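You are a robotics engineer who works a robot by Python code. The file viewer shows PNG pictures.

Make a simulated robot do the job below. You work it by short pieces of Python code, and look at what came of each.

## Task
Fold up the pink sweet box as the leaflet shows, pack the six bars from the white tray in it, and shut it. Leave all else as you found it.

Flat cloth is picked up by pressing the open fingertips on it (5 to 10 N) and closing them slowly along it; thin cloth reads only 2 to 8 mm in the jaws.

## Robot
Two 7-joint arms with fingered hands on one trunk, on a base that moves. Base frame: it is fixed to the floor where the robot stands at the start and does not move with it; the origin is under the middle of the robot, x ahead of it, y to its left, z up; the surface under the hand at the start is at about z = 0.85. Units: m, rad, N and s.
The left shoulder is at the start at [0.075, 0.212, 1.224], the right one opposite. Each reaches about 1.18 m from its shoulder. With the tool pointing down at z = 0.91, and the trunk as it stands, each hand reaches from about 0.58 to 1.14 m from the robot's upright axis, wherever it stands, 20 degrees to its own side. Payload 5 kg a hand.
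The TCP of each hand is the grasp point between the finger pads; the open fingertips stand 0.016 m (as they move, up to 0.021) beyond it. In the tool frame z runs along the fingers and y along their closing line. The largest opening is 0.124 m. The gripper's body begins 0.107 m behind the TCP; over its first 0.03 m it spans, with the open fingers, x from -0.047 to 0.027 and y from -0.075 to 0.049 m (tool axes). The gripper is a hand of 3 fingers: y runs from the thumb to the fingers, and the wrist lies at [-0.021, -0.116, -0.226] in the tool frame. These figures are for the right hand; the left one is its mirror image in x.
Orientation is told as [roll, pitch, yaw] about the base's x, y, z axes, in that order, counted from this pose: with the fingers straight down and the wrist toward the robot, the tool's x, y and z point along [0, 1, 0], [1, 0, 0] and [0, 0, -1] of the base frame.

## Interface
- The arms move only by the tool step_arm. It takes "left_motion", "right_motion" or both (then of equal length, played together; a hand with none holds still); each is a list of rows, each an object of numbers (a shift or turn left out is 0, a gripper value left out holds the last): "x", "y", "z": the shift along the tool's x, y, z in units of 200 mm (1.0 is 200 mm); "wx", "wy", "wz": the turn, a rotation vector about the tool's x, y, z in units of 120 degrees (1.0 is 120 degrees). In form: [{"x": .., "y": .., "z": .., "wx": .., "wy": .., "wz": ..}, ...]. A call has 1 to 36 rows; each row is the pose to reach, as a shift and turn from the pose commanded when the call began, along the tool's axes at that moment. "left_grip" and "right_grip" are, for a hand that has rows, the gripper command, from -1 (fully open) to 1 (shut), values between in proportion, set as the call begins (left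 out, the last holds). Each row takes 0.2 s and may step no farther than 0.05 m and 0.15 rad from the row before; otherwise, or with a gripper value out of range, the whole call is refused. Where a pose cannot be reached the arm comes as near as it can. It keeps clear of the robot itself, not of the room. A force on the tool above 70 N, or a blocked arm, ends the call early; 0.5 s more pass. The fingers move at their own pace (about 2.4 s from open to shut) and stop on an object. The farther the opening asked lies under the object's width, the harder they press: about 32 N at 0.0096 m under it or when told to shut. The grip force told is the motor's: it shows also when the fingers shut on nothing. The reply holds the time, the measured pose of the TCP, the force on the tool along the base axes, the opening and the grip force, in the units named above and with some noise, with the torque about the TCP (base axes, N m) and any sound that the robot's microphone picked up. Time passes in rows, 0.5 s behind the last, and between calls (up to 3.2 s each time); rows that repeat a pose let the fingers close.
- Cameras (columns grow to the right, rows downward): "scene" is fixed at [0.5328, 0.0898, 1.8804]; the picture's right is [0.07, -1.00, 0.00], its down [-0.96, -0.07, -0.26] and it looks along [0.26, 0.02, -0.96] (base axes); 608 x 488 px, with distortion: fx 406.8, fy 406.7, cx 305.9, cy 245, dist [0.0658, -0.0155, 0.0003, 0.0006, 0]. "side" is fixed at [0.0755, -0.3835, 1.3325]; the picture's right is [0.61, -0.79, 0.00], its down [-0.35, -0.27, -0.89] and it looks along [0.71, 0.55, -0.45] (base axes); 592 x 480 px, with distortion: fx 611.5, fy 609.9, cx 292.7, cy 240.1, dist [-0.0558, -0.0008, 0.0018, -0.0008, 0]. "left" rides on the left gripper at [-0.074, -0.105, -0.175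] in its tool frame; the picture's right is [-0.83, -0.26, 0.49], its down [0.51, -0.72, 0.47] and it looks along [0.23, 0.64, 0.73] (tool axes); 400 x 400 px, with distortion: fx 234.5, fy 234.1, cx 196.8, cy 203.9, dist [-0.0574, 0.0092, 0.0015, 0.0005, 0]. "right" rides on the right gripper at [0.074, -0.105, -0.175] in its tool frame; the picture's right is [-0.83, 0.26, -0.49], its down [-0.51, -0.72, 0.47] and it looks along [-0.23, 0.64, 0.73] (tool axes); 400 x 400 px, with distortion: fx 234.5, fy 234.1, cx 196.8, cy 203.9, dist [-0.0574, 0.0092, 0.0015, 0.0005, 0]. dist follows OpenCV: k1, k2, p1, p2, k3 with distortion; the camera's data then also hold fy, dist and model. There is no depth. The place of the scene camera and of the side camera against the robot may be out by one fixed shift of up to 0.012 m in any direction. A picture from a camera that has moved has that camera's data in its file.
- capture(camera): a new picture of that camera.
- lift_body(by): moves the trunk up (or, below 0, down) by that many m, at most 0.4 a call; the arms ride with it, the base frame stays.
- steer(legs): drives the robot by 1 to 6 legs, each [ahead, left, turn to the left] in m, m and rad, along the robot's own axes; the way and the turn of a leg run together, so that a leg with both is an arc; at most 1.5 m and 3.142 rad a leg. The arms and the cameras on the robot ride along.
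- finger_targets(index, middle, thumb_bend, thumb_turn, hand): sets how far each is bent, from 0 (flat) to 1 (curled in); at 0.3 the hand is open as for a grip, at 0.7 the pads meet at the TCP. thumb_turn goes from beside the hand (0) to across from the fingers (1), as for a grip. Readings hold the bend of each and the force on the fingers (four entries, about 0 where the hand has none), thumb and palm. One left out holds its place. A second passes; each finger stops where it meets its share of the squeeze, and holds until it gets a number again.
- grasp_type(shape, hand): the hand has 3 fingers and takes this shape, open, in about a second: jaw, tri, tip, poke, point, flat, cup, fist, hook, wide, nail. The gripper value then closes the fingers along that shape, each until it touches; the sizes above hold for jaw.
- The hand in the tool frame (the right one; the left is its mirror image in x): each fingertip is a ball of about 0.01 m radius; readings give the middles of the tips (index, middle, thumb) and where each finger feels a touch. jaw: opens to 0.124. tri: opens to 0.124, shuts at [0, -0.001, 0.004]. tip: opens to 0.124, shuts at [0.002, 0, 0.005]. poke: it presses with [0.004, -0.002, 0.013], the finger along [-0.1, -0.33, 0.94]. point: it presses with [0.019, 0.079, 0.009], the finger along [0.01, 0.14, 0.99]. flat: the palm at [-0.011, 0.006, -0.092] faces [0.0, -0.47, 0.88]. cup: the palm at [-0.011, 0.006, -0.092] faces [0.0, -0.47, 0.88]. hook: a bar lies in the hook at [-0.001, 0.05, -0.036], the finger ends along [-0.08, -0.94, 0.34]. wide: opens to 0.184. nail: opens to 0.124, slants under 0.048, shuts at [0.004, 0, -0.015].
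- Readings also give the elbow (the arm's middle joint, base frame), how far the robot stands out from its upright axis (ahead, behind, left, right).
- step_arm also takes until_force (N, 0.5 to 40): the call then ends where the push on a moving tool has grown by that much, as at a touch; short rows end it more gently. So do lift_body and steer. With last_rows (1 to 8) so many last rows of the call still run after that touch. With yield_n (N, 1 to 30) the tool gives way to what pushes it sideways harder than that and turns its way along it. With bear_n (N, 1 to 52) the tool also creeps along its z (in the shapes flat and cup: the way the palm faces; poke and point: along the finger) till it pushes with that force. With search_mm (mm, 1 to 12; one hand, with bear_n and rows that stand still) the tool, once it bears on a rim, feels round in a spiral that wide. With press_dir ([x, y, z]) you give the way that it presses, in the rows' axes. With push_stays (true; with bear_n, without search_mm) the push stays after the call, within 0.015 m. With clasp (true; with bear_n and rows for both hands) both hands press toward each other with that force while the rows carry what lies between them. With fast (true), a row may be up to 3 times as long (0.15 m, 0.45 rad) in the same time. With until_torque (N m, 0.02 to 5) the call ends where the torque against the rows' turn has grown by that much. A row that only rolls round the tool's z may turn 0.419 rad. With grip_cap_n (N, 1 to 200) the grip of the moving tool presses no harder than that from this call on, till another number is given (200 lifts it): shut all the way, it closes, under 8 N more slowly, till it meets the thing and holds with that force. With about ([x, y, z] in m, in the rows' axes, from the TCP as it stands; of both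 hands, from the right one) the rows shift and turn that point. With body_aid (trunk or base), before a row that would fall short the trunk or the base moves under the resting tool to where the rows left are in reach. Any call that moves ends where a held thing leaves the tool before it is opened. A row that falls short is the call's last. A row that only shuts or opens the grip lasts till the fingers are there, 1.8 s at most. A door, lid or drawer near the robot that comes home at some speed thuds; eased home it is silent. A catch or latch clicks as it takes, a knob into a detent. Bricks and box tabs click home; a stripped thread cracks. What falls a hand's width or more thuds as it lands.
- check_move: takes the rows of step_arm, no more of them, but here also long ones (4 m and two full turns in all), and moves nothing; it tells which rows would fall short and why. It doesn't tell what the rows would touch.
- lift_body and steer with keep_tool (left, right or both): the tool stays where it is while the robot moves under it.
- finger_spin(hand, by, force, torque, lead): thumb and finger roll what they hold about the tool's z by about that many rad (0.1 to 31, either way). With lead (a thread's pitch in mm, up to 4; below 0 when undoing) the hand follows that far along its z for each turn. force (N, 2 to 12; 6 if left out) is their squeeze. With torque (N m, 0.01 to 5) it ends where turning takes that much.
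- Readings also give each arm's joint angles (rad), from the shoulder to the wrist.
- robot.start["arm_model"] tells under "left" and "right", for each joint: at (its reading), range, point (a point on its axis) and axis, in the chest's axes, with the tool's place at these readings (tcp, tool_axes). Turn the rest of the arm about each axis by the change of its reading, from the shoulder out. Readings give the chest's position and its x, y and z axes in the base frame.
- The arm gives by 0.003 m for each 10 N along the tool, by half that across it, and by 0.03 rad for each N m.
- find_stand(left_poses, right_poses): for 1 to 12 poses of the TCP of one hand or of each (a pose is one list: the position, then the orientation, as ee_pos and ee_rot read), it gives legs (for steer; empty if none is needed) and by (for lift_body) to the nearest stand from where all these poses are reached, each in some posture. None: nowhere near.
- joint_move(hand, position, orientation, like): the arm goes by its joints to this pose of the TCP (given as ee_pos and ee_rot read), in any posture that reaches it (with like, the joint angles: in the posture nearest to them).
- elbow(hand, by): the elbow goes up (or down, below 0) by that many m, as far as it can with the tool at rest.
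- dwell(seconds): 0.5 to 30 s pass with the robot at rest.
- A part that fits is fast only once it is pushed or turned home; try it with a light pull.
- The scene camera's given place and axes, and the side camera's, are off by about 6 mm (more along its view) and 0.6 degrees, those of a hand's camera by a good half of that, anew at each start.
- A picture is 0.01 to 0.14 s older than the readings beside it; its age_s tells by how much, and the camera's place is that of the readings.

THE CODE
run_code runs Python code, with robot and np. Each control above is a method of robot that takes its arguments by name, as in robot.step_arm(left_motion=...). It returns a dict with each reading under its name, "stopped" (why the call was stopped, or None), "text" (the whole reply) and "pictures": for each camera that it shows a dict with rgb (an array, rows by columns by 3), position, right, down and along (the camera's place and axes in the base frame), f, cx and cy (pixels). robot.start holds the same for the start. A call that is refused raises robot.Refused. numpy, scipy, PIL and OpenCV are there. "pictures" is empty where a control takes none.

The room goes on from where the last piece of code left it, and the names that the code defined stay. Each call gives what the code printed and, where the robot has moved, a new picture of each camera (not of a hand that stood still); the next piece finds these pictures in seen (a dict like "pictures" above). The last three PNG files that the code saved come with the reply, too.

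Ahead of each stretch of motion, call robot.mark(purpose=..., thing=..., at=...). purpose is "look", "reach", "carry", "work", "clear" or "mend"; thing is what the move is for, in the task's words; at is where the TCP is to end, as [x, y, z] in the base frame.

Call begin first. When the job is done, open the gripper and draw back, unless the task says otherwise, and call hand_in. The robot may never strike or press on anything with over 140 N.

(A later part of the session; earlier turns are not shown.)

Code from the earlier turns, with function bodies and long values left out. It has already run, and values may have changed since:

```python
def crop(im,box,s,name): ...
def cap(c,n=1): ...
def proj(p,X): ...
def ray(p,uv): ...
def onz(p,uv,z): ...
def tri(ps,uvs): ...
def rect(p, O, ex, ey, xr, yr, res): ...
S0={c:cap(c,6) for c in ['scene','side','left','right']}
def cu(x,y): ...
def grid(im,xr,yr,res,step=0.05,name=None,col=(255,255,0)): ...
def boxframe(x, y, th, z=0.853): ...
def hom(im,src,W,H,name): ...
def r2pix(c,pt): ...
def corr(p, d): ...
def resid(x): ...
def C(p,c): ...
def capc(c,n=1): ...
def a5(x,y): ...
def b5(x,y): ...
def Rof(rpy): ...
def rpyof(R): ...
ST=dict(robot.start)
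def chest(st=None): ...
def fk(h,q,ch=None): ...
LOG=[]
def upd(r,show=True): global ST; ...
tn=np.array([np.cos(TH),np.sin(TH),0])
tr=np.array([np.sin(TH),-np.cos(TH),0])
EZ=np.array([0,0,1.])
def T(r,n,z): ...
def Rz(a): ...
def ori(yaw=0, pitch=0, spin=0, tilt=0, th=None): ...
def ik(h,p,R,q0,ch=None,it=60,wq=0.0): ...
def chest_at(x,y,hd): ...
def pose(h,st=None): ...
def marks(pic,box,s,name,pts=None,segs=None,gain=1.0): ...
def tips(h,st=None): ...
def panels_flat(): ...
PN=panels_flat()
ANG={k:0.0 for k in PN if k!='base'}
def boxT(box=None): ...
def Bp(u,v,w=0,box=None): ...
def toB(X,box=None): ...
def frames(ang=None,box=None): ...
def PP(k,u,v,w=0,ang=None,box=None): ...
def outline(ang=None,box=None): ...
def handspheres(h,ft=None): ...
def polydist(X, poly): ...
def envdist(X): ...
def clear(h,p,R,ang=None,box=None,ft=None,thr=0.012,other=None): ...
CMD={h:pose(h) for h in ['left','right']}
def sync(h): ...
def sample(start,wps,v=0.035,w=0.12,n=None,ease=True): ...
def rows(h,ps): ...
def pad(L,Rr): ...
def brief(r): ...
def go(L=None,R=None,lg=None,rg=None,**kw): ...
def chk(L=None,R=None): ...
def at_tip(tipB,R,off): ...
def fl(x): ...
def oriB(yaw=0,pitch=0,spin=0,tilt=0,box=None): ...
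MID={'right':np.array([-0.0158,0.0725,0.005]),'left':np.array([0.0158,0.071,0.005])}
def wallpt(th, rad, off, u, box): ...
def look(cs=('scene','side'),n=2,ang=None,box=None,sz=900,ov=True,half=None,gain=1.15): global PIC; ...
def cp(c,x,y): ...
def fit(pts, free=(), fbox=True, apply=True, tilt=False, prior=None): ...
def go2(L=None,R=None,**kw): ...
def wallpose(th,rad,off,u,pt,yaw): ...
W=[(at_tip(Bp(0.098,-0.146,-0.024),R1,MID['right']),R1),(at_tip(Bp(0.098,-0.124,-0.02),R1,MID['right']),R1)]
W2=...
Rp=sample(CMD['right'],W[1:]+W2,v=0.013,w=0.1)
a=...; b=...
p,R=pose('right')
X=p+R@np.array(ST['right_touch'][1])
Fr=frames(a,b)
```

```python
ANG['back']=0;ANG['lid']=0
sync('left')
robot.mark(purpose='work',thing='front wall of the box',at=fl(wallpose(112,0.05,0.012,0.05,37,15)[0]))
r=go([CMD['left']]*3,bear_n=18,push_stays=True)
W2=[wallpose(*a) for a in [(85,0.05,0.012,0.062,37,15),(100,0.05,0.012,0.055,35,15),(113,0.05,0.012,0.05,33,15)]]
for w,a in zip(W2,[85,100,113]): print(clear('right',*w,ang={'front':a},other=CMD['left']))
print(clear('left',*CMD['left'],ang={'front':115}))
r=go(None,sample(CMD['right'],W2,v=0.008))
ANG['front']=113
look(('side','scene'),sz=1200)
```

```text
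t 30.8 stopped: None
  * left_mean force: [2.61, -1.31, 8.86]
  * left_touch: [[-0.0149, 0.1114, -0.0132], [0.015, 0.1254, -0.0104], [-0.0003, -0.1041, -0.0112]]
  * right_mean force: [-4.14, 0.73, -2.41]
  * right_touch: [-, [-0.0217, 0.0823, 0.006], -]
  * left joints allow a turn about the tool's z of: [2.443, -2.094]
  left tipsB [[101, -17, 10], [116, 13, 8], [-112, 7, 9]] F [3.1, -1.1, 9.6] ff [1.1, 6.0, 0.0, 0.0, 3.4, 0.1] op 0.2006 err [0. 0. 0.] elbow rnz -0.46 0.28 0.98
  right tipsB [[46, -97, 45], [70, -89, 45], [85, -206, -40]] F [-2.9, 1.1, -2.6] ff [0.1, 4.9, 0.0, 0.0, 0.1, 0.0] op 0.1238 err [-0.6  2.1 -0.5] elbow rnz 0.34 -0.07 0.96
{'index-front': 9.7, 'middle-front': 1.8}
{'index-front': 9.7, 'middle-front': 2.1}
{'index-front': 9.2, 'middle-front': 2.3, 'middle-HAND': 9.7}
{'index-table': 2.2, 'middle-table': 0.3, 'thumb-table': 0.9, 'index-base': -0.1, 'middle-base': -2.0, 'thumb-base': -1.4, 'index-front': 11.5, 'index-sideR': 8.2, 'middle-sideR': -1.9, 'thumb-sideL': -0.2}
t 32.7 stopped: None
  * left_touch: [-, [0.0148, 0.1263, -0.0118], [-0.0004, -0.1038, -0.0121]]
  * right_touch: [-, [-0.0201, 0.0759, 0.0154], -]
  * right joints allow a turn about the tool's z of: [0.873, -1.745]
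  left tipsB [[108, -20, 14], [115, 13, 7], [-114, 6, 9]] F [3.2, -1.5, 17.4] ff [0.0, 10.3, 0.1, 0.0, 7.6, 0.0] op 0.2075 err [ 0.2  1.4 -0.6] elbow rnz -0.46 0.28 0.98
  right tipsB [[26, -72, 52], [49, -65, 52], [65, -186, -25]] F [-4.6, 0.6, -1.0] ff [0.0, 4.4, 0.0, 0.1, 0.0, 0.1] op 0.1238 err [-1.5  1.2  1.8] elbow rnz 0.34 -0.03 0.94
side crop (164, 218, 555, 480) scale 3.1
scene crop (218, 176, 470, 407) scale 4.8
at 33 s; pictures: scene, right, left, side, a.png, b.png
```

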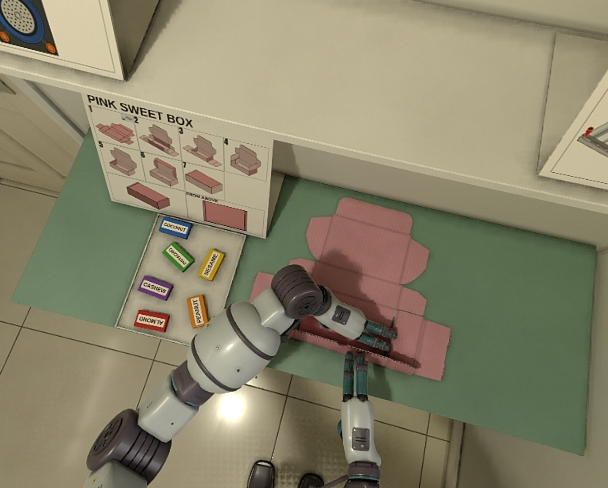

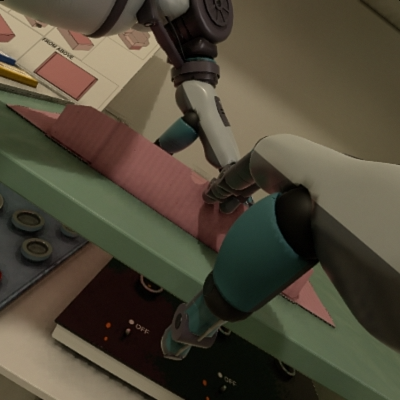

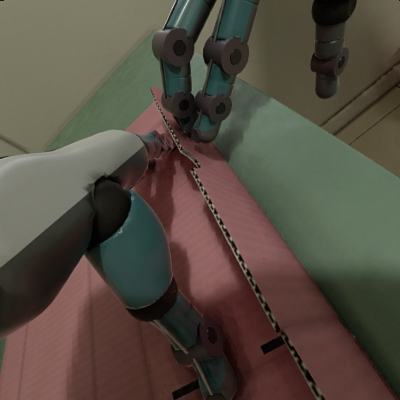

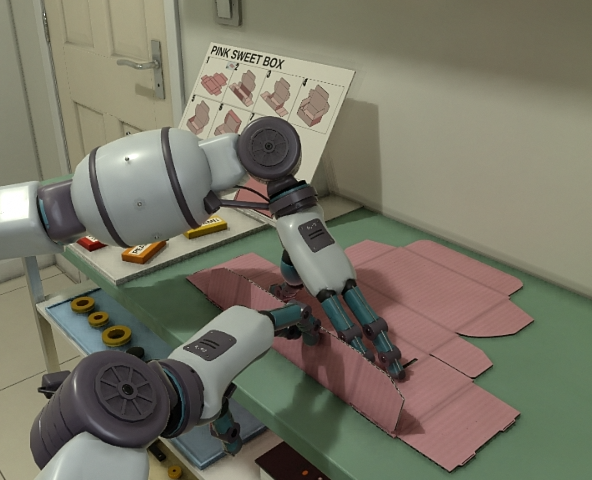

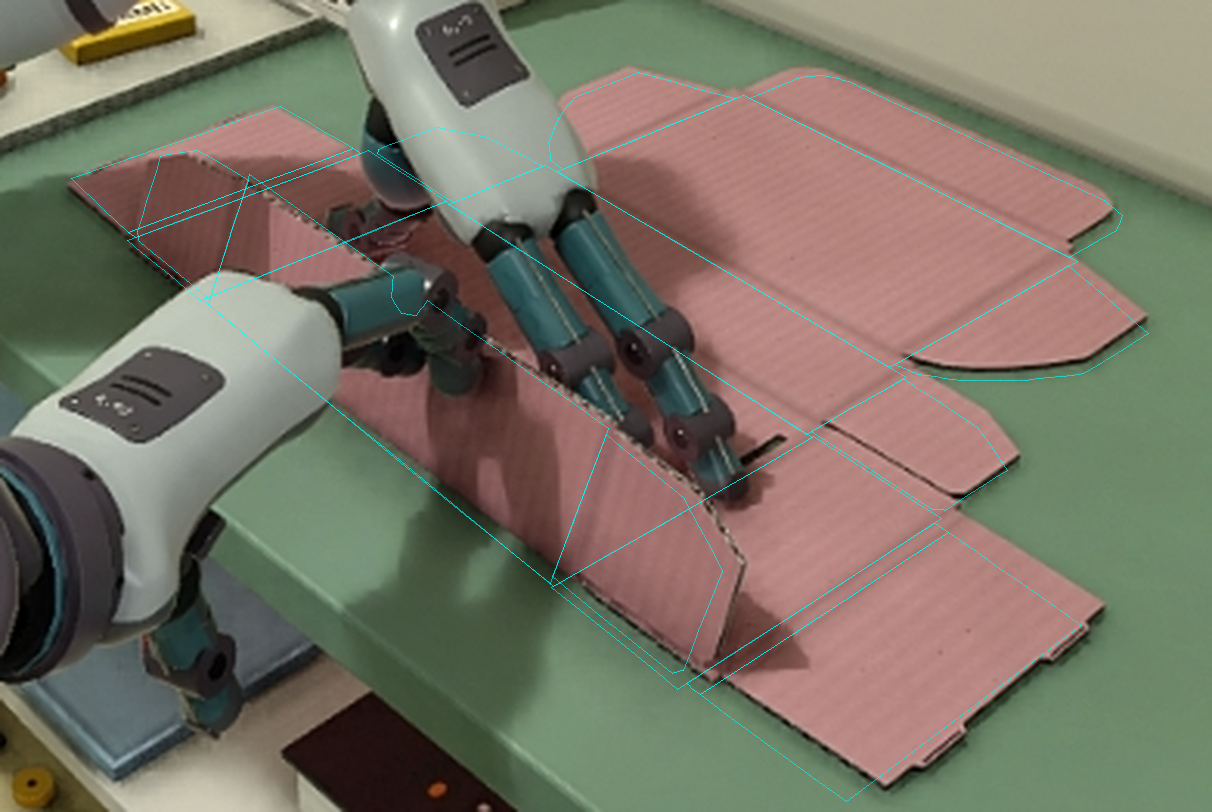

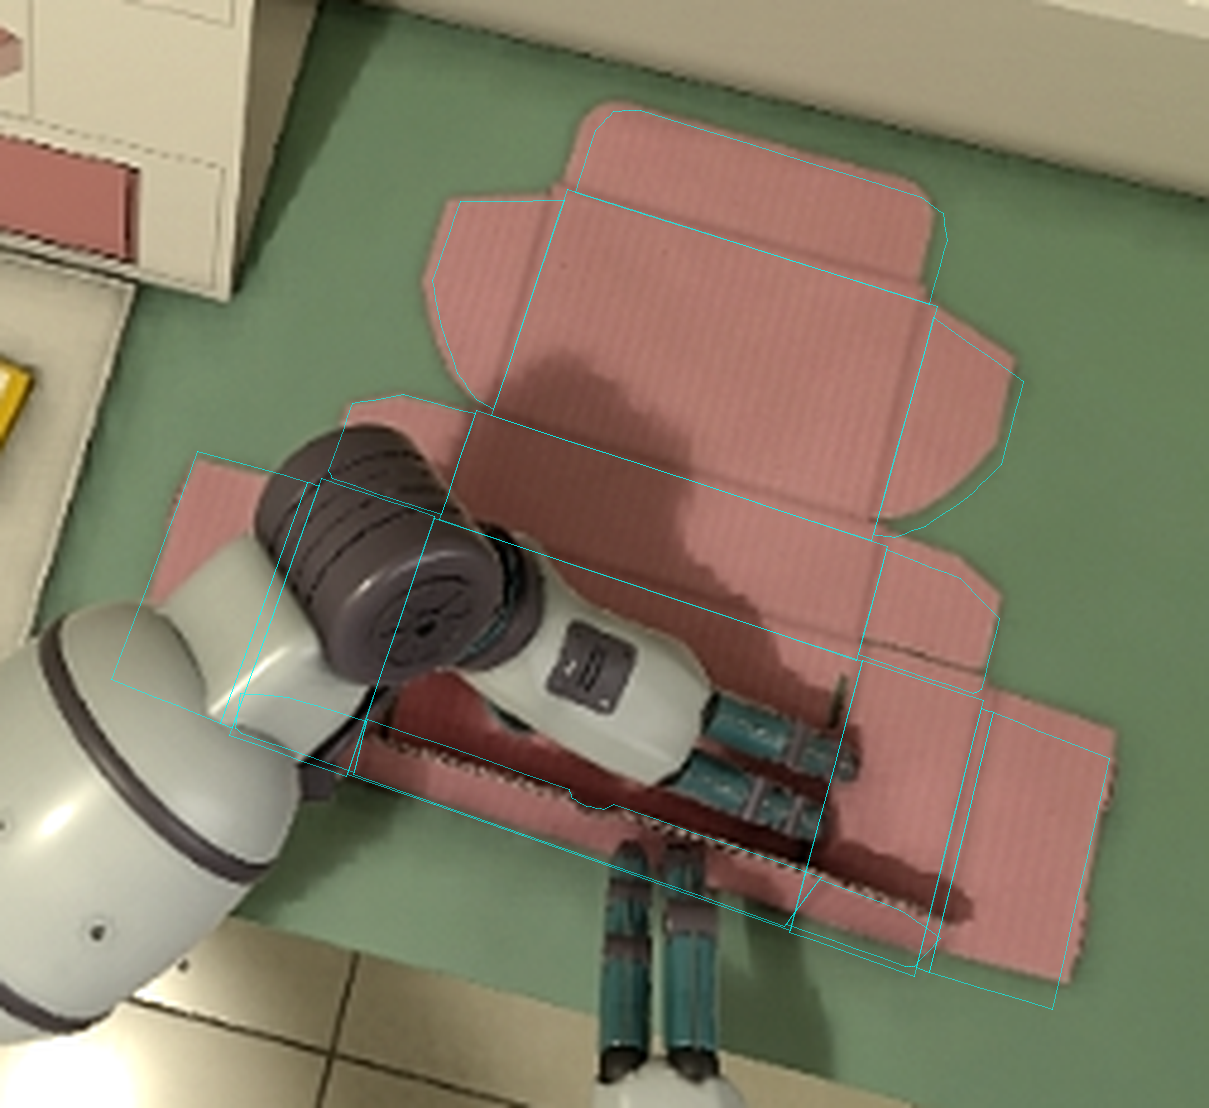

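```python
fit([('scene','innerL',-.248,.0633,198,459),('scene','innerR',.248,.0633,1116,732),('scene','innerR',.248,-.0633,1067,982),('scene','dustR',.1596,.2425,1017,359),('scene','dustL',-.1596,.2425,449,199),('scene','earFR',.1784,-.1147,945,921),
('side','innerL',-.248,-.0633,68,183),('side','innerL',-.248,.0633,272,107),('side','innerR',.248,.0633,1103,606),('side','innerR',.248,-.0633,886,783),('side','dustR',.1596,.2425,1146,314),('side','dustL',-.1596,.2425,629,67),('side','earFR',.1784,-.1147,743,562),('side','earBR',.1784,.1147,1018,456)],free=('front',))
w=wallpose(62,0.058,0.014,0.05,35,15)
robot.mark(purpose='clear',thing='front wall of the box',at=fl(w[0]))
r=go(None,sample(CMD['right'],[w],v=0.015))
ANG['front']=88
look(('side','scene','left'),sz=1200)
```

```text
box r -0.0873 n 0.6193 yaw -2.8 [0.8523] {'front': 106.1} res [-0.9 -0.3 -0.5 -0.4 -0.2 -0.1 -0.6 -0.3 -0.5 -0.2  1.4  1.   0.1  0.3  0.6  0.1 -0.3 -0.3 -0.6  0.7  0.3  0.7 -0.2  0.2  0.5  0.1  0.2 -0.7]
t 34.9 stopped: None
  * left_touch: [-, [0.0152, 0.1261, -0.0126], [0.0001, -0.1034, -0.0123]]
  * right_touch: [-, [-0.0174, 0.0829, 0.0011], -]
  * right joints allow a turn about the tool's z of: [0.873, -1.745]
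  left tipsB [[106, -29, 15], [114, 2, 7], [-115, 5, 8]] F [2.9, -0.7, 17.9] ff [0.0, 10.2, 0.0, 0.0, 7.4, 0.1] op 0.2075 err [ 0.4  1.3 -0.7] elbow rnz -0.46 0.28 0.98
  right tipsB [[23, -117, 46], [46, -110, 44], [63, -229, -35]] F [-0.1, -0.2, -0.7] ff [0.0, 0.6, 0.1, 0.0, 0.0, 0.0] op 0.1235 err [1.1 2.8 1.4] elbow rnz 0.35 -0.06 0.97
side crop (163, 217, 555, 480) scale 3.1
scene crop (219, 174, 471, 401) scale 4.8
left crop (0, 0, 400, 400) scale 3.0
at 35 s; pictures: scene, right, side, a.png, b.png, c.png
```

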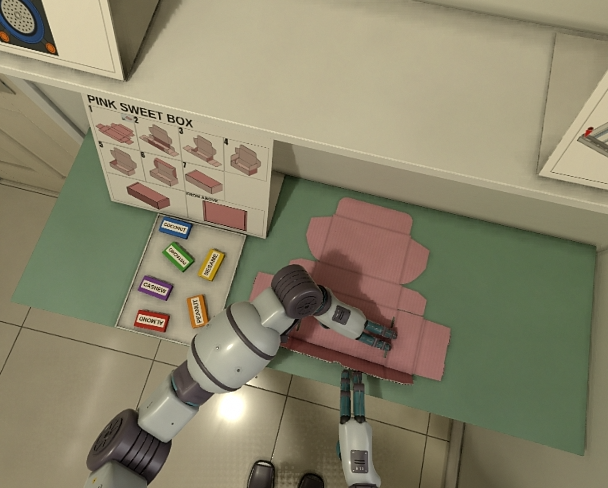

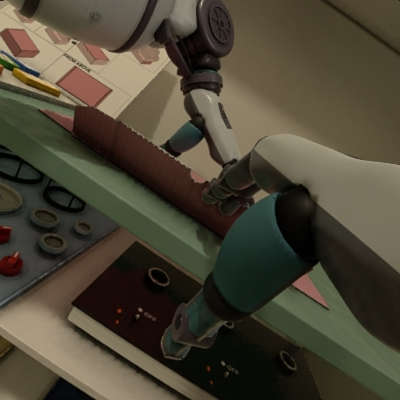

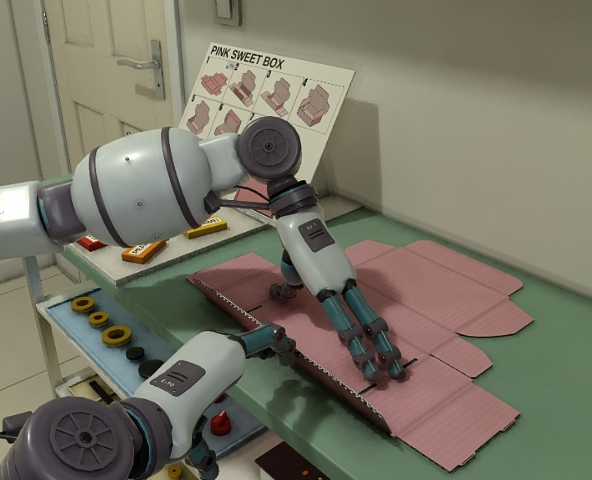

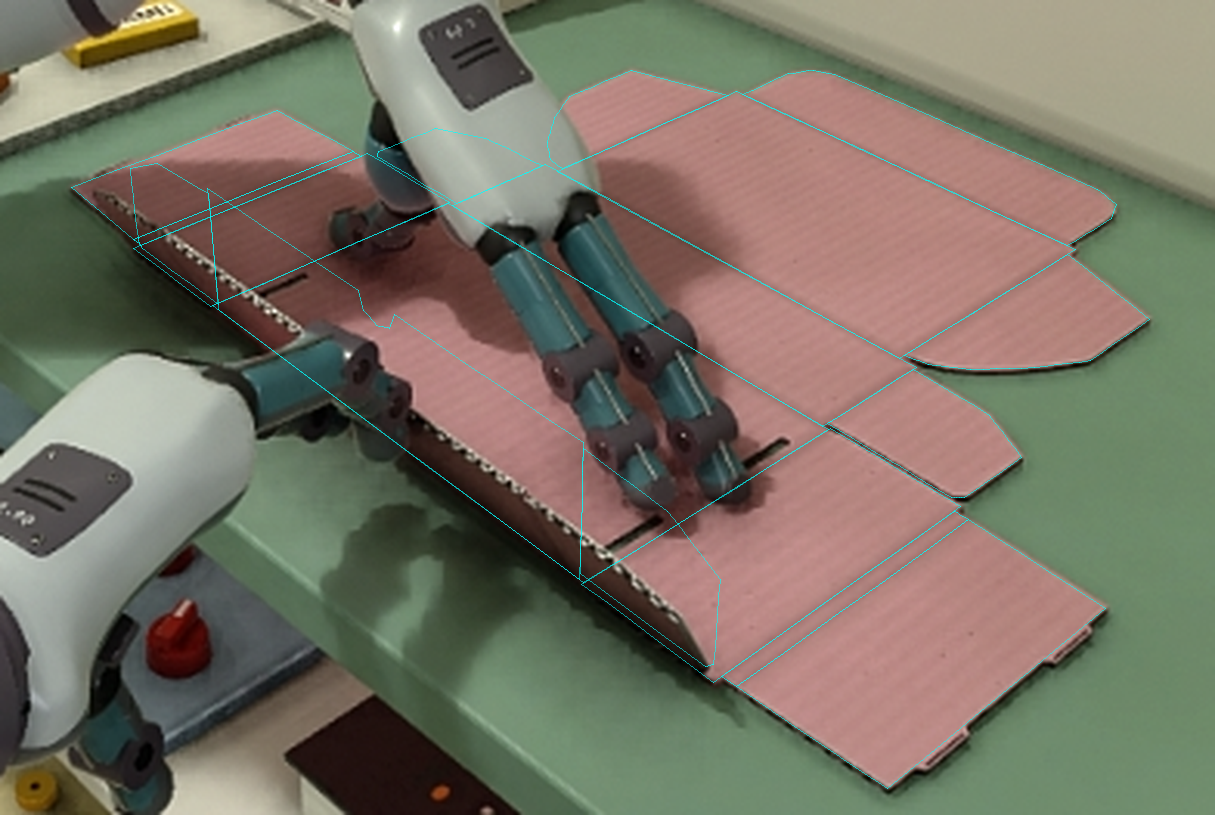

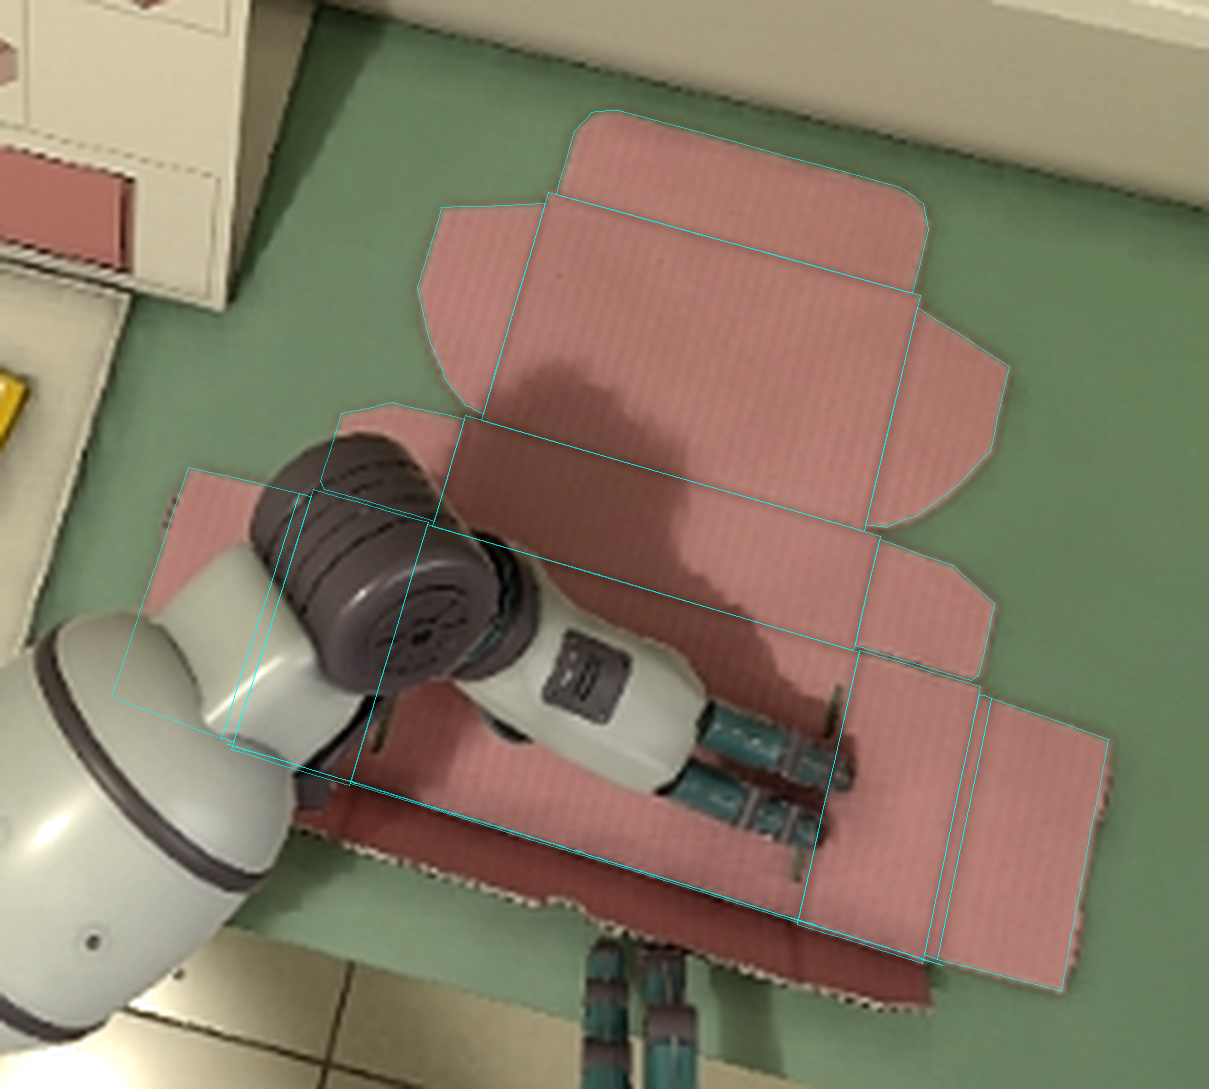

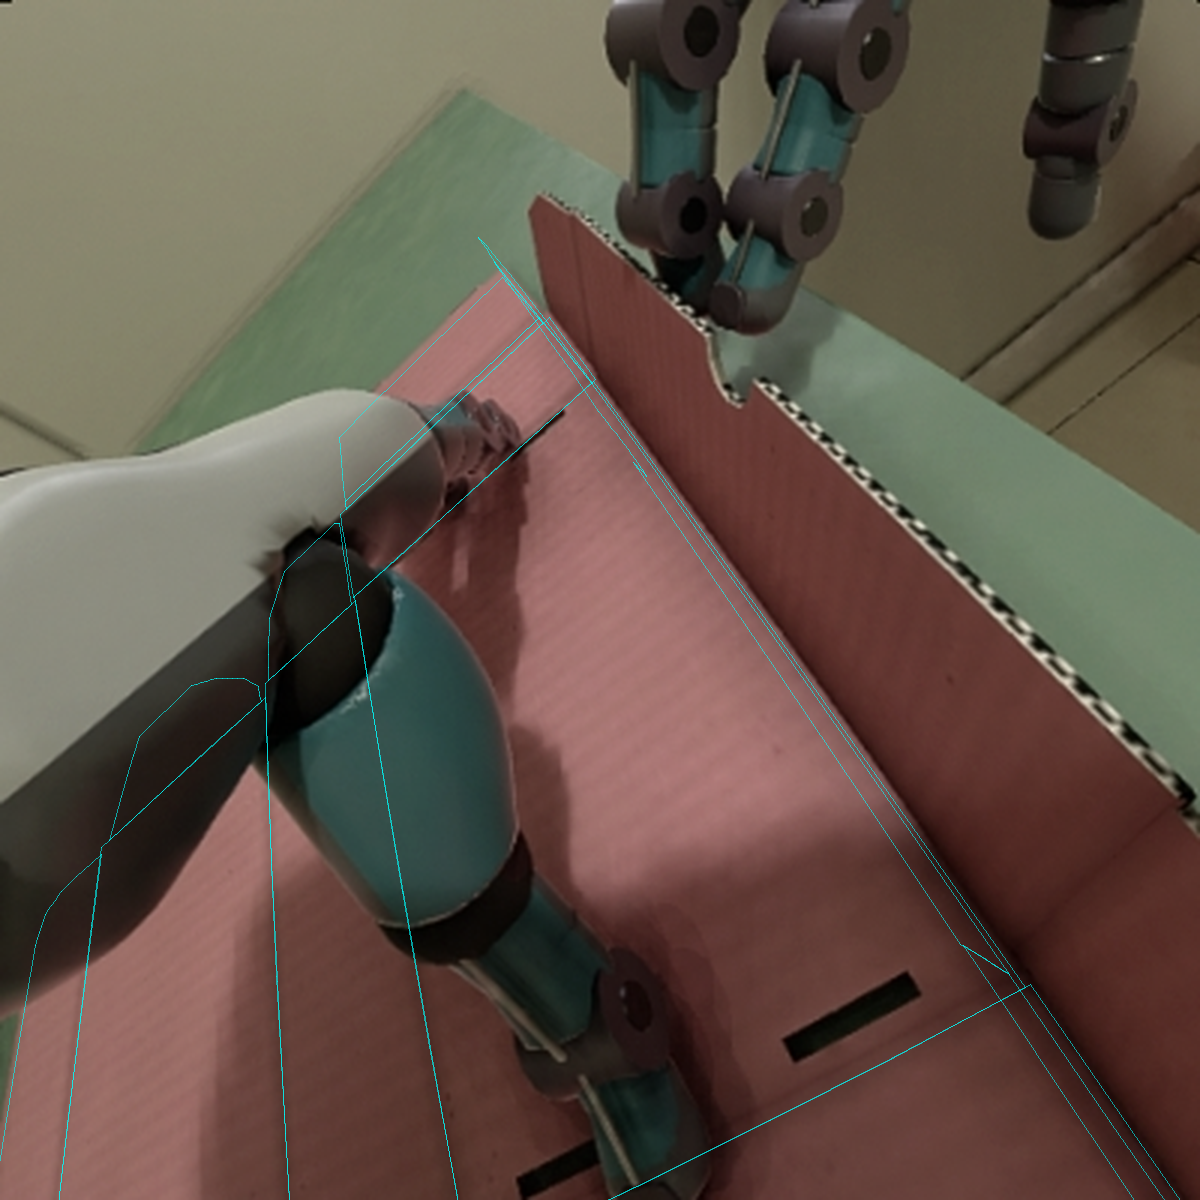

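```python
fit([('side','earFR',.1784,-.1147,678,622),('side','earFL',-.1784,-.1147,92,195),('scene','earFR',.1784,-.1147,930,1003),('left','front',-.011,-.133,757,383),('left','front',.011,-.133,706,335),('left','front',-.114,-.133,1186,800)],free=('front',),fbox=False)
print(ST['left_fingertips'],ST['left_bend'])
ANG['front']=52
LM=np.array([0.0155,0.1247,-0.0214]);LFT=[[-0.0144,0.1146,-0.025],LM,[0.0002,-0.1025,-0.0197]]
RL=oriB(-18,3,0,6)
def Lmid(u,v,w,R=None):
    R=RL if R is None else R
    return at_tip(Bp(u,v,w),R,LM),R
sync('left');sync('right')
p,R=CMD['left']
WL=[(p+EZ*0.02,R),(p+EZ*0.075+Bp(-0.03,-0.04)-Bp(0,0),oriB(-70,0,0,5)),Lmid(0.04,-0.075,0.085,oriB(-35,2,0,6)),Lmid(0.04,-0.092,0.062)]
RR=oriB(92,10)
WR=[(at_tip(Bp(0.10,-0.145,0.06),oriB(22,30),MID['right']),oriB(22,30)),(at_tip(Bp(0.23,-0.08,0.11),oriB(50,15),MID['right']),oriB(50,15)),(at_tip(Bp(0.27,0.14,0.075),RR,MID['right']),RR)]
Rp=sample(CMD['right'],WR,v=0.04,w=0.125)
Lp=[CMD['left']]*1+sample(CMD['left'],WL,n=len(Rp)-1)
print(len(Rp));chk(Lp,Rp)
for a,b in zip(Lp,Rp): print(clear('left',*a,other=b),clear('right',*b))
```

```text
box r -0.0873 n 0.6193 yaw -2.8 [0.8523] {'front': 61.1} res [-0.2 -0.9  0.3 -0.9  0.1  1.   0.2  3.7  1.7  4.7  0.4  7.8]
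[[-0.0161, 0.119, -0.028], [0.015, 0.1252, -0.0177], [0.0007, -0.1039, -0.0193]] [0.0, 0.04, 0.0, 1.0]
16
right hand would fall short: row 7, 8, 9, 10, 11 (row 7: joint 3, 5 at its end (1 is at the shoulder); short by 0.028 m and 0.087 rad; another posture of the arm reaches the last pose; with body_aid the robot looks for a place from which the rows are in reach)
left fingertips at the last pose, as now bent (base frame): [[0.503, -0.056, 0.907], [0.526, -0.033, 0.901], [0.323, 0.074, 0.892]]
right fingertips at the last pose, as now bent (base frame): [[0.682, -0.305, 0.926], [0.705, -0.309, 0.925], [0.666, -0.445, 0.903]]
{'index-table': 6.9, 'middle-table': -0.6, 'thumb-table': 0.6, 'index-base': 4.6, 'middle-base': -2.9, 'thumb-base': -1.7, 'index-sideR': 8.3, 'middle-sideR': -2.4, 'thumb-sideL': -1.6} {'middle-front': 4.3}
{} {}
{} {}
{} {}
{} {}
{} {}
{} {}
{} {}
{} {}
{} {}
{} {}
{} {}
{} {}
{} {}
{'index-front': 8.9, 'middle-front': 11.7} {}
{'index-front': 5.1, 'middle-front': 7.9} {}
at 35 s; pictures: scene, side
```

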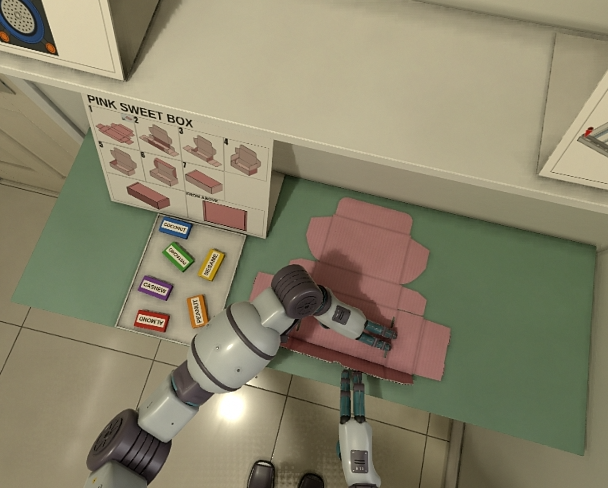

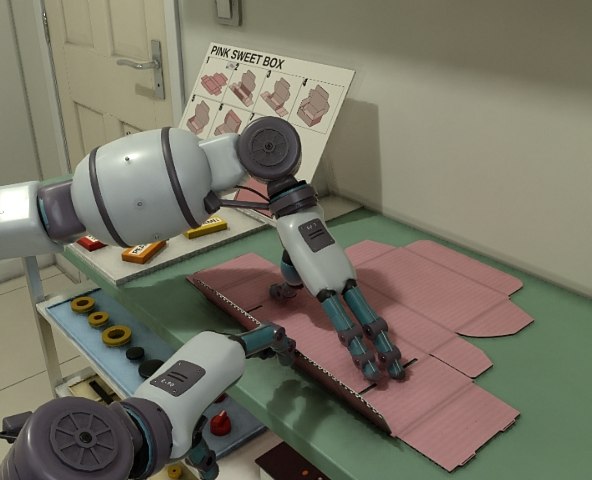

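```python
for st in LOG[2:]: print(st['clock'],st['right_joint angles'],st['left_joint angles'])
q=ST['right_joint angles']
for p_,R_ in Rp:
    q,e,pts,mg=ik('right',p_,R_,q);print(np.round(q,2),round(e,4),pts[3]@tr,pts[3][2])
```

```text
7.8 [-0.454, 0.412, -0.25, 2.025, 0.063, 0.278, 0.094] [0.829, 0.262, -0.555, 1.503, 1.087, -1.513, -0.915]
10.0 [-0.454, 0.414, -0.25, 2.026, 0.065, 0.272, 0.094] [0.813, 0.258, -0.564, 1.475, 1.079, -1.482, -0.944]
12.5 [-0.454, 0.414, -0.25, 2.026, 0.065, 0.272, 0.094] [0.646, 0.248, -0.578, 1.756, 0.808, -1.393, -0.525]
13.4 [-0.454, 0.414, -0.25, 2.028, 0.065, 0.272, 0.094] [0.648, 0.248, -0.581, 1.751, 0.808, -1.398, -0.527]
15.1 [-0.454, 0.412, -0.25, 2.026, 0.065, 0.272, 0.094] [0.813, 0.286, -0.618, 1.482, 1.107, -1.454, -1.089]
16.2 [-0.454, 0.414, -0.25, 2.026, 0.065, 0.272, 0.094] [0.808, 0.283, -0.62, 1.468, 1.101, -1.442, -1.1]
17.5 [-0.454, 0.414, -0.25, 2.026, 0.065, 0.272, 0.094] [0.808, 0.283, -0.621, 1.47, 1.101, -1.443, -1.098]
18.2 [-0.454, 0.414, -0.25, 2.028, 0.065, 0.272, 0.094] [0.81, 0.284, -0.623, 1.471, 1.096, -1.445, -1.094]
21.1 [-0.454, 0.414, -0.25, 2.026, 0.065, 0.272, 0.094] [0.649, 0.271, -0.642, 1.735, 0.803, -1.358, -0.651]
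23.0 [-0.41, 0.463, -0.337, 2.009, 0.546, 0.326, -0.372] [0.677, 0.279, -0.651, 1.726, 0.841, -1.377, -0.688]
24.3 [-0.386, 0.244, -0.302, 1.916, 0.511, 0.424, -0.471] [0.792, 0.297, -0.663, 1.538, 1.093, -1.445, -1.059]
25.4 [-0.387, 0.244, -0.302, 1.916, 0.511, 0.424, -0.471] [0.789, 0.297, -0.66, 1.534, 1.096, -1.438, -1.065]
29.4 [-0.038, 0.607, -0.613, 2.251, 2.421, 0.738, -2.042] [0.798, 0.297, -0.658, 1.546, 1.093, -1.447, -1.044]
30.8 [-0.031, 0.611, -0.616, 2.251, 2.436, 0.742, -2.049] [0.791, 0.297, -0.658, 1.538, 1.094, -1.435, -1.059]
32.7 [0.094, 0.595, -0.674, 2.25, 2.59, 0.867, -2.147] [0.791, 0.297, -0.658, 1.536, 1.091, -1.429, -1.059]
34.9 [-0.01, 0.63, -0.663, 2.278, 2.48, 0.777, -2.084] [0.789, 0.297, -0.658, 1.534, 1.091, -1.429, -1.061]
[-0.03  0.7  -0.65  2.32  2.53  0.77 -2.09] 0.0 0.3782483327578134 0.9807298047214223
[-0.07  0.84 -0.62  2.38  2.62  0.74 -2.07] 0.0 0.4290369609371032 1.026234689486881
[-0.04  0.99 -0.59  2.41  2.77  0.69 -2.07] 0.0 0.47586953608263743 1.078296511483447
[ 0.13  1.21 -0.71  2.4   2.86  0.61 -1.95] 0.0001 0.5273313172218692 1.1657550558622591
[ 0.73  1.42 -1.28  2.38  2.86  0.48 -1.76] 0.0001 0.5552704186462643 1.2701798830275428
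[ 2.    1.44 -2.51  2.32  2.86  0.3  -1.64] 0.0 0.5592524022076355 1.346797629398061
[ 2.09  1.45 -2.57  2.21  2.86  0.1  -1.66] 0.0217 0.5603338567506352 1.351611179867902
[ 2.2   1.46 -2.56  2.15  1.74 -0.19 -0.53] 0.0001 0.5610126693973769 1.3586163824656103
[ 2.08  1.44 -2.41  2.05  2.2  -0.3  -1.04] 0.0001 0.5585284454321956 1.3571942819050649
[ 2.    1.38 -2.31  1.93  2.42 -0.43 -1.28] 0.0 0.5525142040709219 1.3584617902511928
[ 1.94  1.31 -2.24  1.79  2.54 -0.56 -1.45] 0.0002 0.5419367369669813 1.3590862332557483
[ 1.89  1.21 -2.18  1.63  2.63 -0.7  -1.57] 0.0001 0.5252823130473232 1.357033359390427
[ 1.83  1.1  -2.14  1.45  2.69 -0.84 -1.67] 0.0001 0.5008181871171467 1.3506122275399501
[ 1.78  0.97 -2.1   1.24  2.74 -1.   -1.77] 0.0001 0.46591340137924586 1.3378673543781627
[ 1.73  0.86 -2.08  1.04  2.77 -1.13 -1.84] 0.0001 0.4299200549022387 1.3221538685485572
[ 1.7   0.8  -2.07  0.93  2.78 -1.2  -1.88] 0.0 0.40881080141671644 1.3121269023255542
at 35 s; pictures: none, as the robot has not moved
```

```python
def armclear(h,q,ch=None):
    t,Rt,pts,axs=fk(h,q,ch)
    el,wr=pts[3],pts[5]
    X=np.array([el*(1-s)+wr*s for s in (0,0.3,0.5,0.7,1)]);rr=np.array([0.065,0.055,0.078,0.07,0.06])
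    D=envdist(X);out={k:round(float((d-rr).min()),3) for k,d in D.items() if (d-rr).min()<0.04}
    Fr=frames()
    for k in PN:
        d=(polydist((X-Fr[k][1])@Fr[k][0],PN[k][2])-rr).min()
        if d<0.025: out[k]=round(float(d),3)
    return out
def ikr(h,p,R,q0,elr=None,ch=None):
    # IK, then slide along the null space toward a wanted elbow r
    q,e,pts,mg=ik(h,p,R,q0,ch)
    if elr is None: return q,e,pts,mg
    for k in range(30):
        t,Rt,pts,axs=fk(h,q,ch);J=np.r_[np.cross(axs,t-pts).T,axs.T];nl=np.linalg.svd(J)[2][-1]
        g=(fk(h,q+nl*0.01,ch)[2][3]-pts[3])@tr/0.01
        d=elr-pts[3]@tr
        if abs(d)<0.003 or abs(g)<0.02: break
        q,e,pts,mg=ik(h,p,R,q+nl*np.clip(d/g,-0.1,0.1),ch)
    return q,e,pts,mg
pT,RT=WR[-1]
qT,e,pts,mg=ikr('right',pT,RT,[0.8,0.4,-0.3,1.1,1.8,-1.45,-1.6],0.30);print(qT,e,pts[3]@tr,pts[5]@tr,pts[5]@tn)
q0=np.array(ST['right_joint angles'])
for s_ in np.linspace(0,1,15):
    q=q0+(qT-q0)*s_;t,Rt,pts,axs=fk('right',q)
    print(round(s_,2),np.round(toB(t+Rt@MID['right']),3),clear('right',t,Rt,other=CMD['left'],thr=0.02),armclear('right',q),round(pts[3]@tr,2))
```

```text
[ 0.9936  0.4688 -0.063   0.9309  1.2147 -1.8447 -1.5907] 1.3107830675859781e-06 0.30150927070594974 0.4146733228620546 0.7484058247739028
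0.0 [ 0.047 -0.109  0.045] {'index-front': -1.1, 'middle-front': -6.5} {} 0.35
0.07 [ 0.042 -0.055  0.075] {'thumb-table': 6.9, 'index-HAND': 3.4, 'middle-HAND': -7.1} {} 0.35
0.14 [ 0.036 -0.009  0.101] {'thumb-table': -18.0, 'thumb-base': 16.0, 'thumb-front': 4.2, 'index-HAND': -36.0, 'middle-HAND': -22.0} {} 0.34
0.21 [0.031 0.029 0.12 ] {'thumb-table': -5.0, 'thumb-base': -7.3, 'thumb-front': 7.8, 'index-HAND': -21.3, 'middle-HAND': -3.3, 'thumb-HAND': -10.2} {} 0.34
0.29 [0.03  0.062 0.131] {'thumb-table': 5.5, 'thumb-base': 3.2, 'thumb-sideR': 13.2, 'index-HAND': -0.6, 'thumb-HAND': -34.8} {} 0.34
0.36 [0.032 0.092 0.134] {'thumb-table': 12.4, 'thumb-base': 10.1, 'thumb-back': 16.1, 'thumb-earBR': 18.0, 'cam-earFR': 15.7, 'thumb-sideR': 10.3, 'index-HAND': 17.8, 'thumb-HAND': -2.5} {} 0.33
0.43 [0.041 0.119 0.129] {'thumb-table': 15.8, 'thumb-earBR': 13.5, 'cam-earFR': -1.9} {} 0.33
0.5 [0.056 0.143 0.12 ] {'thumb-table': 16.3, 'thumb-earBR': 14.0} {} 0.33
0.57 [0.078 0.163 0.107] {'thumb-table': 15.1} {} 0.32
0.64 [0.106 0.178 0.092] {'thumb-table': 13.4} {} 0.32
0.71 [0.139 0.186 0.079] {'thumb-table': 12.6} {} 0.32
0.79 [0.173 0.187 0.069] {'thumb-table': 14.2} {} 0.31
0.86 [0.208 0.179 0.064] {'thumb-table': 19.4} {} 0.31
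0.93 [0.241 0.163 0.066] {} {'rwall': 0.039} 0.31
1.0 [0.27  0.14  0.075] {} {'rwall': 0.015} 0.3
at 35 s; pictures: none, as the robot has not moved
```

```python
def jline(h,q0,q1,n=12,other=None,ft=None,tip=None):
    for s_ in np.linspace(0,1,n):
        q=np.array(q0)+(np.array(q1)-np.array(q0))*s_;t,Rt,pts,axs=fk(h,q)
        print(round(s_,2),np.round(toB(t+Rt@(MID[h] if tip is None else tip)),3),clear(h,t,Rt,other=other,thr=0.02,ft=ft),armclear(h,q),round(pts[3]@tr,2))
def simik(h,ps,q=None,every=2):
    q=ST[h+'_joint angles'] if q is None else q
    for i,(p_,R_) in enumerate(ps):
        q,e,pts,mg=ik(h,p_,R_,q)
        if i%every==0 or i==len(ps)-1: print(i,np.round(q,2),round(e,4),'el %.2f %.2f %.2f'%(pts[3]@tr,pts[3]@tn,pts[3][2]),armclear(h,q))
    return q
Rb=oriB(18,45);wb=(at_tip(Bp(0.08,-0.175,0.055),Rb,MID['right']),Rb)
qb=simik('right',sample(CMD['right'],[wb]))
Rm=oriB(55,18);pm=at_tip(Bp(0.25,-0.06,0.11),Rm,MID['right'])
qM,e,pts,mg=ikr('right',pm,Rm,[0.4,0.4,-0.3,1.7,1.5,-1.0,-1.2],0.31);print(qM,e)
jline('right',qb,qM,other=CMD['left'])
```

```text
0 [-0.06  0.64 -0.64  2.28  2.41  0.73 -2.04] 0.0 el 0.36 -0.08 0.97 {}
2 [-0.27  0.63 -0.51  2.28  2.08  0.51 -1.8 ] 0.0001 el 0.36 -0.16 0.99 {}
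3 [-0.32  0.62 -0.47  2.28  1.99  0.46 -1.73] 0.0 el 0.35 -0.18 1.00 {}
[ 0.1473  0.4571  0.3529  2.0489  1.2865 -1.4654 -0.8224] 7.082029838873815e-07
0.0 [ 0.08  -0.175  0.055] {} {} 0.35
0.09 [ 0.07  -0.147  0.091] {} {} 0.35
0.18 [ 0.063 -0.127  0.12 ] {} {} 0.34
0.27 [ 0.059 -0.112  0.14 ] {} {} 0.34
0.36 [ 0.06  -0.099  0.153] {} {} 0.34
0.45 [ 0.067 -0.089  0.158] {} {} 0.33
0.55 [ 0.081 -0.079  0.156] {} {} 0.33
0.64 [ 0.102 -0.071  0.15 ] {} {} 0.32
0.73 [ 0.13  -0.063  0.141] {} {} 0.32
0.82 [ 0.165 -0.058  0.13 ] {} {} 0.32
0.91 [ 0.206 -0.056  0.119] {} {} 0.31
1.0 [ 0.25 -0.06  0.11] {} {} 0.31
at 35 s; pictures: none, as the robot has not moved
```

```python
qM,e,pts,mg=ikr('right',pm,Rm,[0.4,0.4,-0.3,1.7,1.5,-1.0,-1.2],0.35);print(qM,pts[3]@tr,pts[3][2])
robot.mark(purpose='clear',thing='front wall of the box',at=fl(wb[0]))
r=go(None,sample(CMD['right'],[wb]))
print(ST['right_joint angles'])
robot.mark(purpose='reach',thing='back wall of the box',at=fl(pm))
r=upd(robot.joint_move(hand='right',position=fl(pm),orientation=fl(rpyof(Rm)),like=fl(qM)),False);CMD['right']=(pm,Rm);brief(r)
print(ST['right_joint angles'])
r=upd(robot.grasp_type(shape='flat',hand='right'),False);brief(r);print(ST['right_fingertips'],ST['right_bend'])
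```

```text
[ 0.1083  0.5582  0.2981  2.0489  1.3427 -1.3546 -0.7929] 0.34996620495826625 0.9556569688511005
t 36.1 stopped: None
  * left_touch: [-, [0.0143, 0.1265, -0.0122], [0.0006, -0.1036, -0.0121]]
  * right joints allow a turn about the tool's z of: [0.698, -1.396]
  left tipsB [[106, -29, 15], [114, 2, 7], [-115, 5, 8]] F [3.2, -0.2, 17.5] ff [0.1, 10.2, 0.0, 0.0, 7.9, 0.1] op 0.2075 err [0. 0. 0.] elbow rnz -0.46 0.28 0.98
  right tipsB [[57, -184, 54], [80, -175, 54], [98, -278, -46]] F [-0.7, 0.7, 0.1] ff [0.0, 0.0, 0.0, 0.0, 0.0, 0.1] op 0.124 err [ 0.9 -0.9 -1.1] elbow rnz 0.34 -0.18 0.99
[-0.33, 0.599, -0.45, 2.274, 1.99, 0.431, -1.733]
t 39.4 stopped: None
  * left_touch: [-, [0.0143, 0.1256, -0.0121], [0.0005, -0.104, -0.0122]]
  * the right forearm leant on something, up to 13 N
  left tipsB [[105, -29, 14], [114, 2, 7], [-115, 5, 8]] F [2.2, -1.8, 17.3] ff [0.0, 10.1, 0.0, 0.1, 7.5, 0.1] op 0.2075 err [ 0.   0.2 -0.2] elbow rnz -0.45 0.27 0.98
  right tipsB [[236, -82, 112], [249, -61, 111], [354, -153, 69]] F [-0.7, 0.9, 0.2] ff [0.0, 0.0, 0.0, 0.0, 0.0, 0.0] op 0.124 err [0.2 1.1 0.5] elbow rnz 0.38 -0.02 0.97
[0.084, 0.628, 0.264, 2.051, 1.384, -1.274, -0.777]
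t 40.3 stopped: None
  * left_touch: [-, [0.0139, 0.1258, -0.0117], [0.0007, -0.1046, -0.0113]]
  * the right forearm leant on something, up to 14 N
  left tipsB [[105, -29, 14], [114, 2, 7], [-116, 5, 8]] F [1.7, -1.7, 17.5] ff [0.1, 9.9, 0.0, 0.0, 7.7, 0.0] op 0.2075 err [ 0.   0.2 -0.2] elbow rnz -0.45 0.27 0.98
  right tipsB [[208, -69, 150], [214, -35, 149], [227, -137, 166]] F [-0.4, -0.9, 0.1] ff [0.1, 0.0, 0.0, 0.0, 0.0, 0.0] op 0.0 err [0.1 1.1 0.5] elbow rnz 0.38 -0.02 0.97
[[0.0151, 0.1119, -0.0231], [-0.016, 0.1254, -0.0183], [0.0594, 0.0647, -0.0559]] [0.03, 0.04, 0.32, 0.08]
at 40 s; pictures: scene, right, side
```

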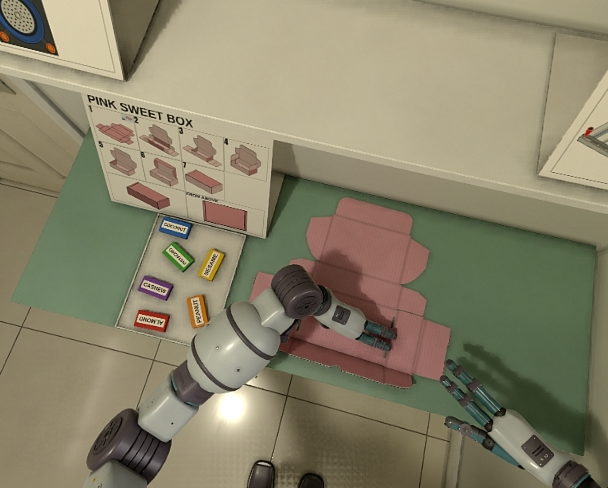

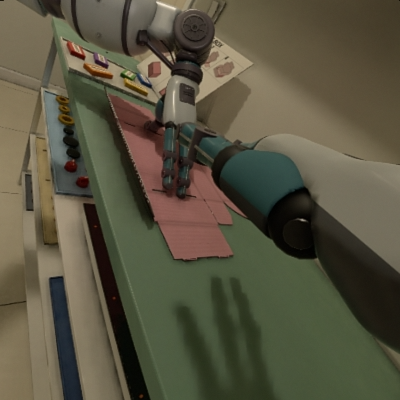

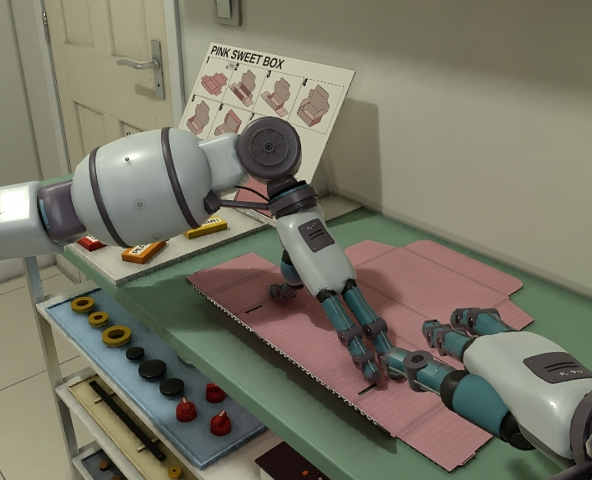

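```python
t,Rt,pts,axs=fk('right',ST['right_joint angles'])
print(np.c_[pts@tr,pts@tn,pts[:,2]],axs@np.stack([tr,tn,EZ],1));print(ST['stands out'],ST['robot x, y, heading'],ST['chest position'])
pl=capc('left',2);marks(pl,(0,0,400,400),2.6,'a.png',pts[3:6],gain=1.4)
pc=capc('scene',2);marks(pc,(400,330,608,488),5,'b.png',pts[3:6],gain=1.2)
marks(S0['right'],(0,0,400,400),2,'c.png',segs=[[T(0.49,0.3,0.85),T(0.49,0.97,0.85),T(0.49,0.97,1.2)]],gain=1.3)
```

```text
[[ 0.0016 -0.0049  1.3566]
 [ 0.0853 -0.0048  1.3567]
 [ 0.1698 -0.0196  1.2416]
 [ 0.3744 -0.0192  0.974 ]
 [ 0.3844  0.1229  1.0047]
 [ 0.3583  0.3977  1.1231]
 [ 0.3226  0.4253  1.0916]] [[ 1.      0.0008  0.001 ]
 [ 0.0006 -0.9917  0.1286]
 [ 0.5885 -0.1037 -0.8019]
 [ 0.781  -0.1833  0.597 ]
 [-0.0866  0.915   0.3942]
 [ 0.754   0.3188 -0.5744]
 [-0.6482  0.5026 -0.572 ]]
[0.718, 0.26, 0.423, 0.608] [-0.0051, 0.1259, -0.158] [-0.004, 0.1287, 1.3607]
at 40 s; pictures: a.png, b.png, c.png
```

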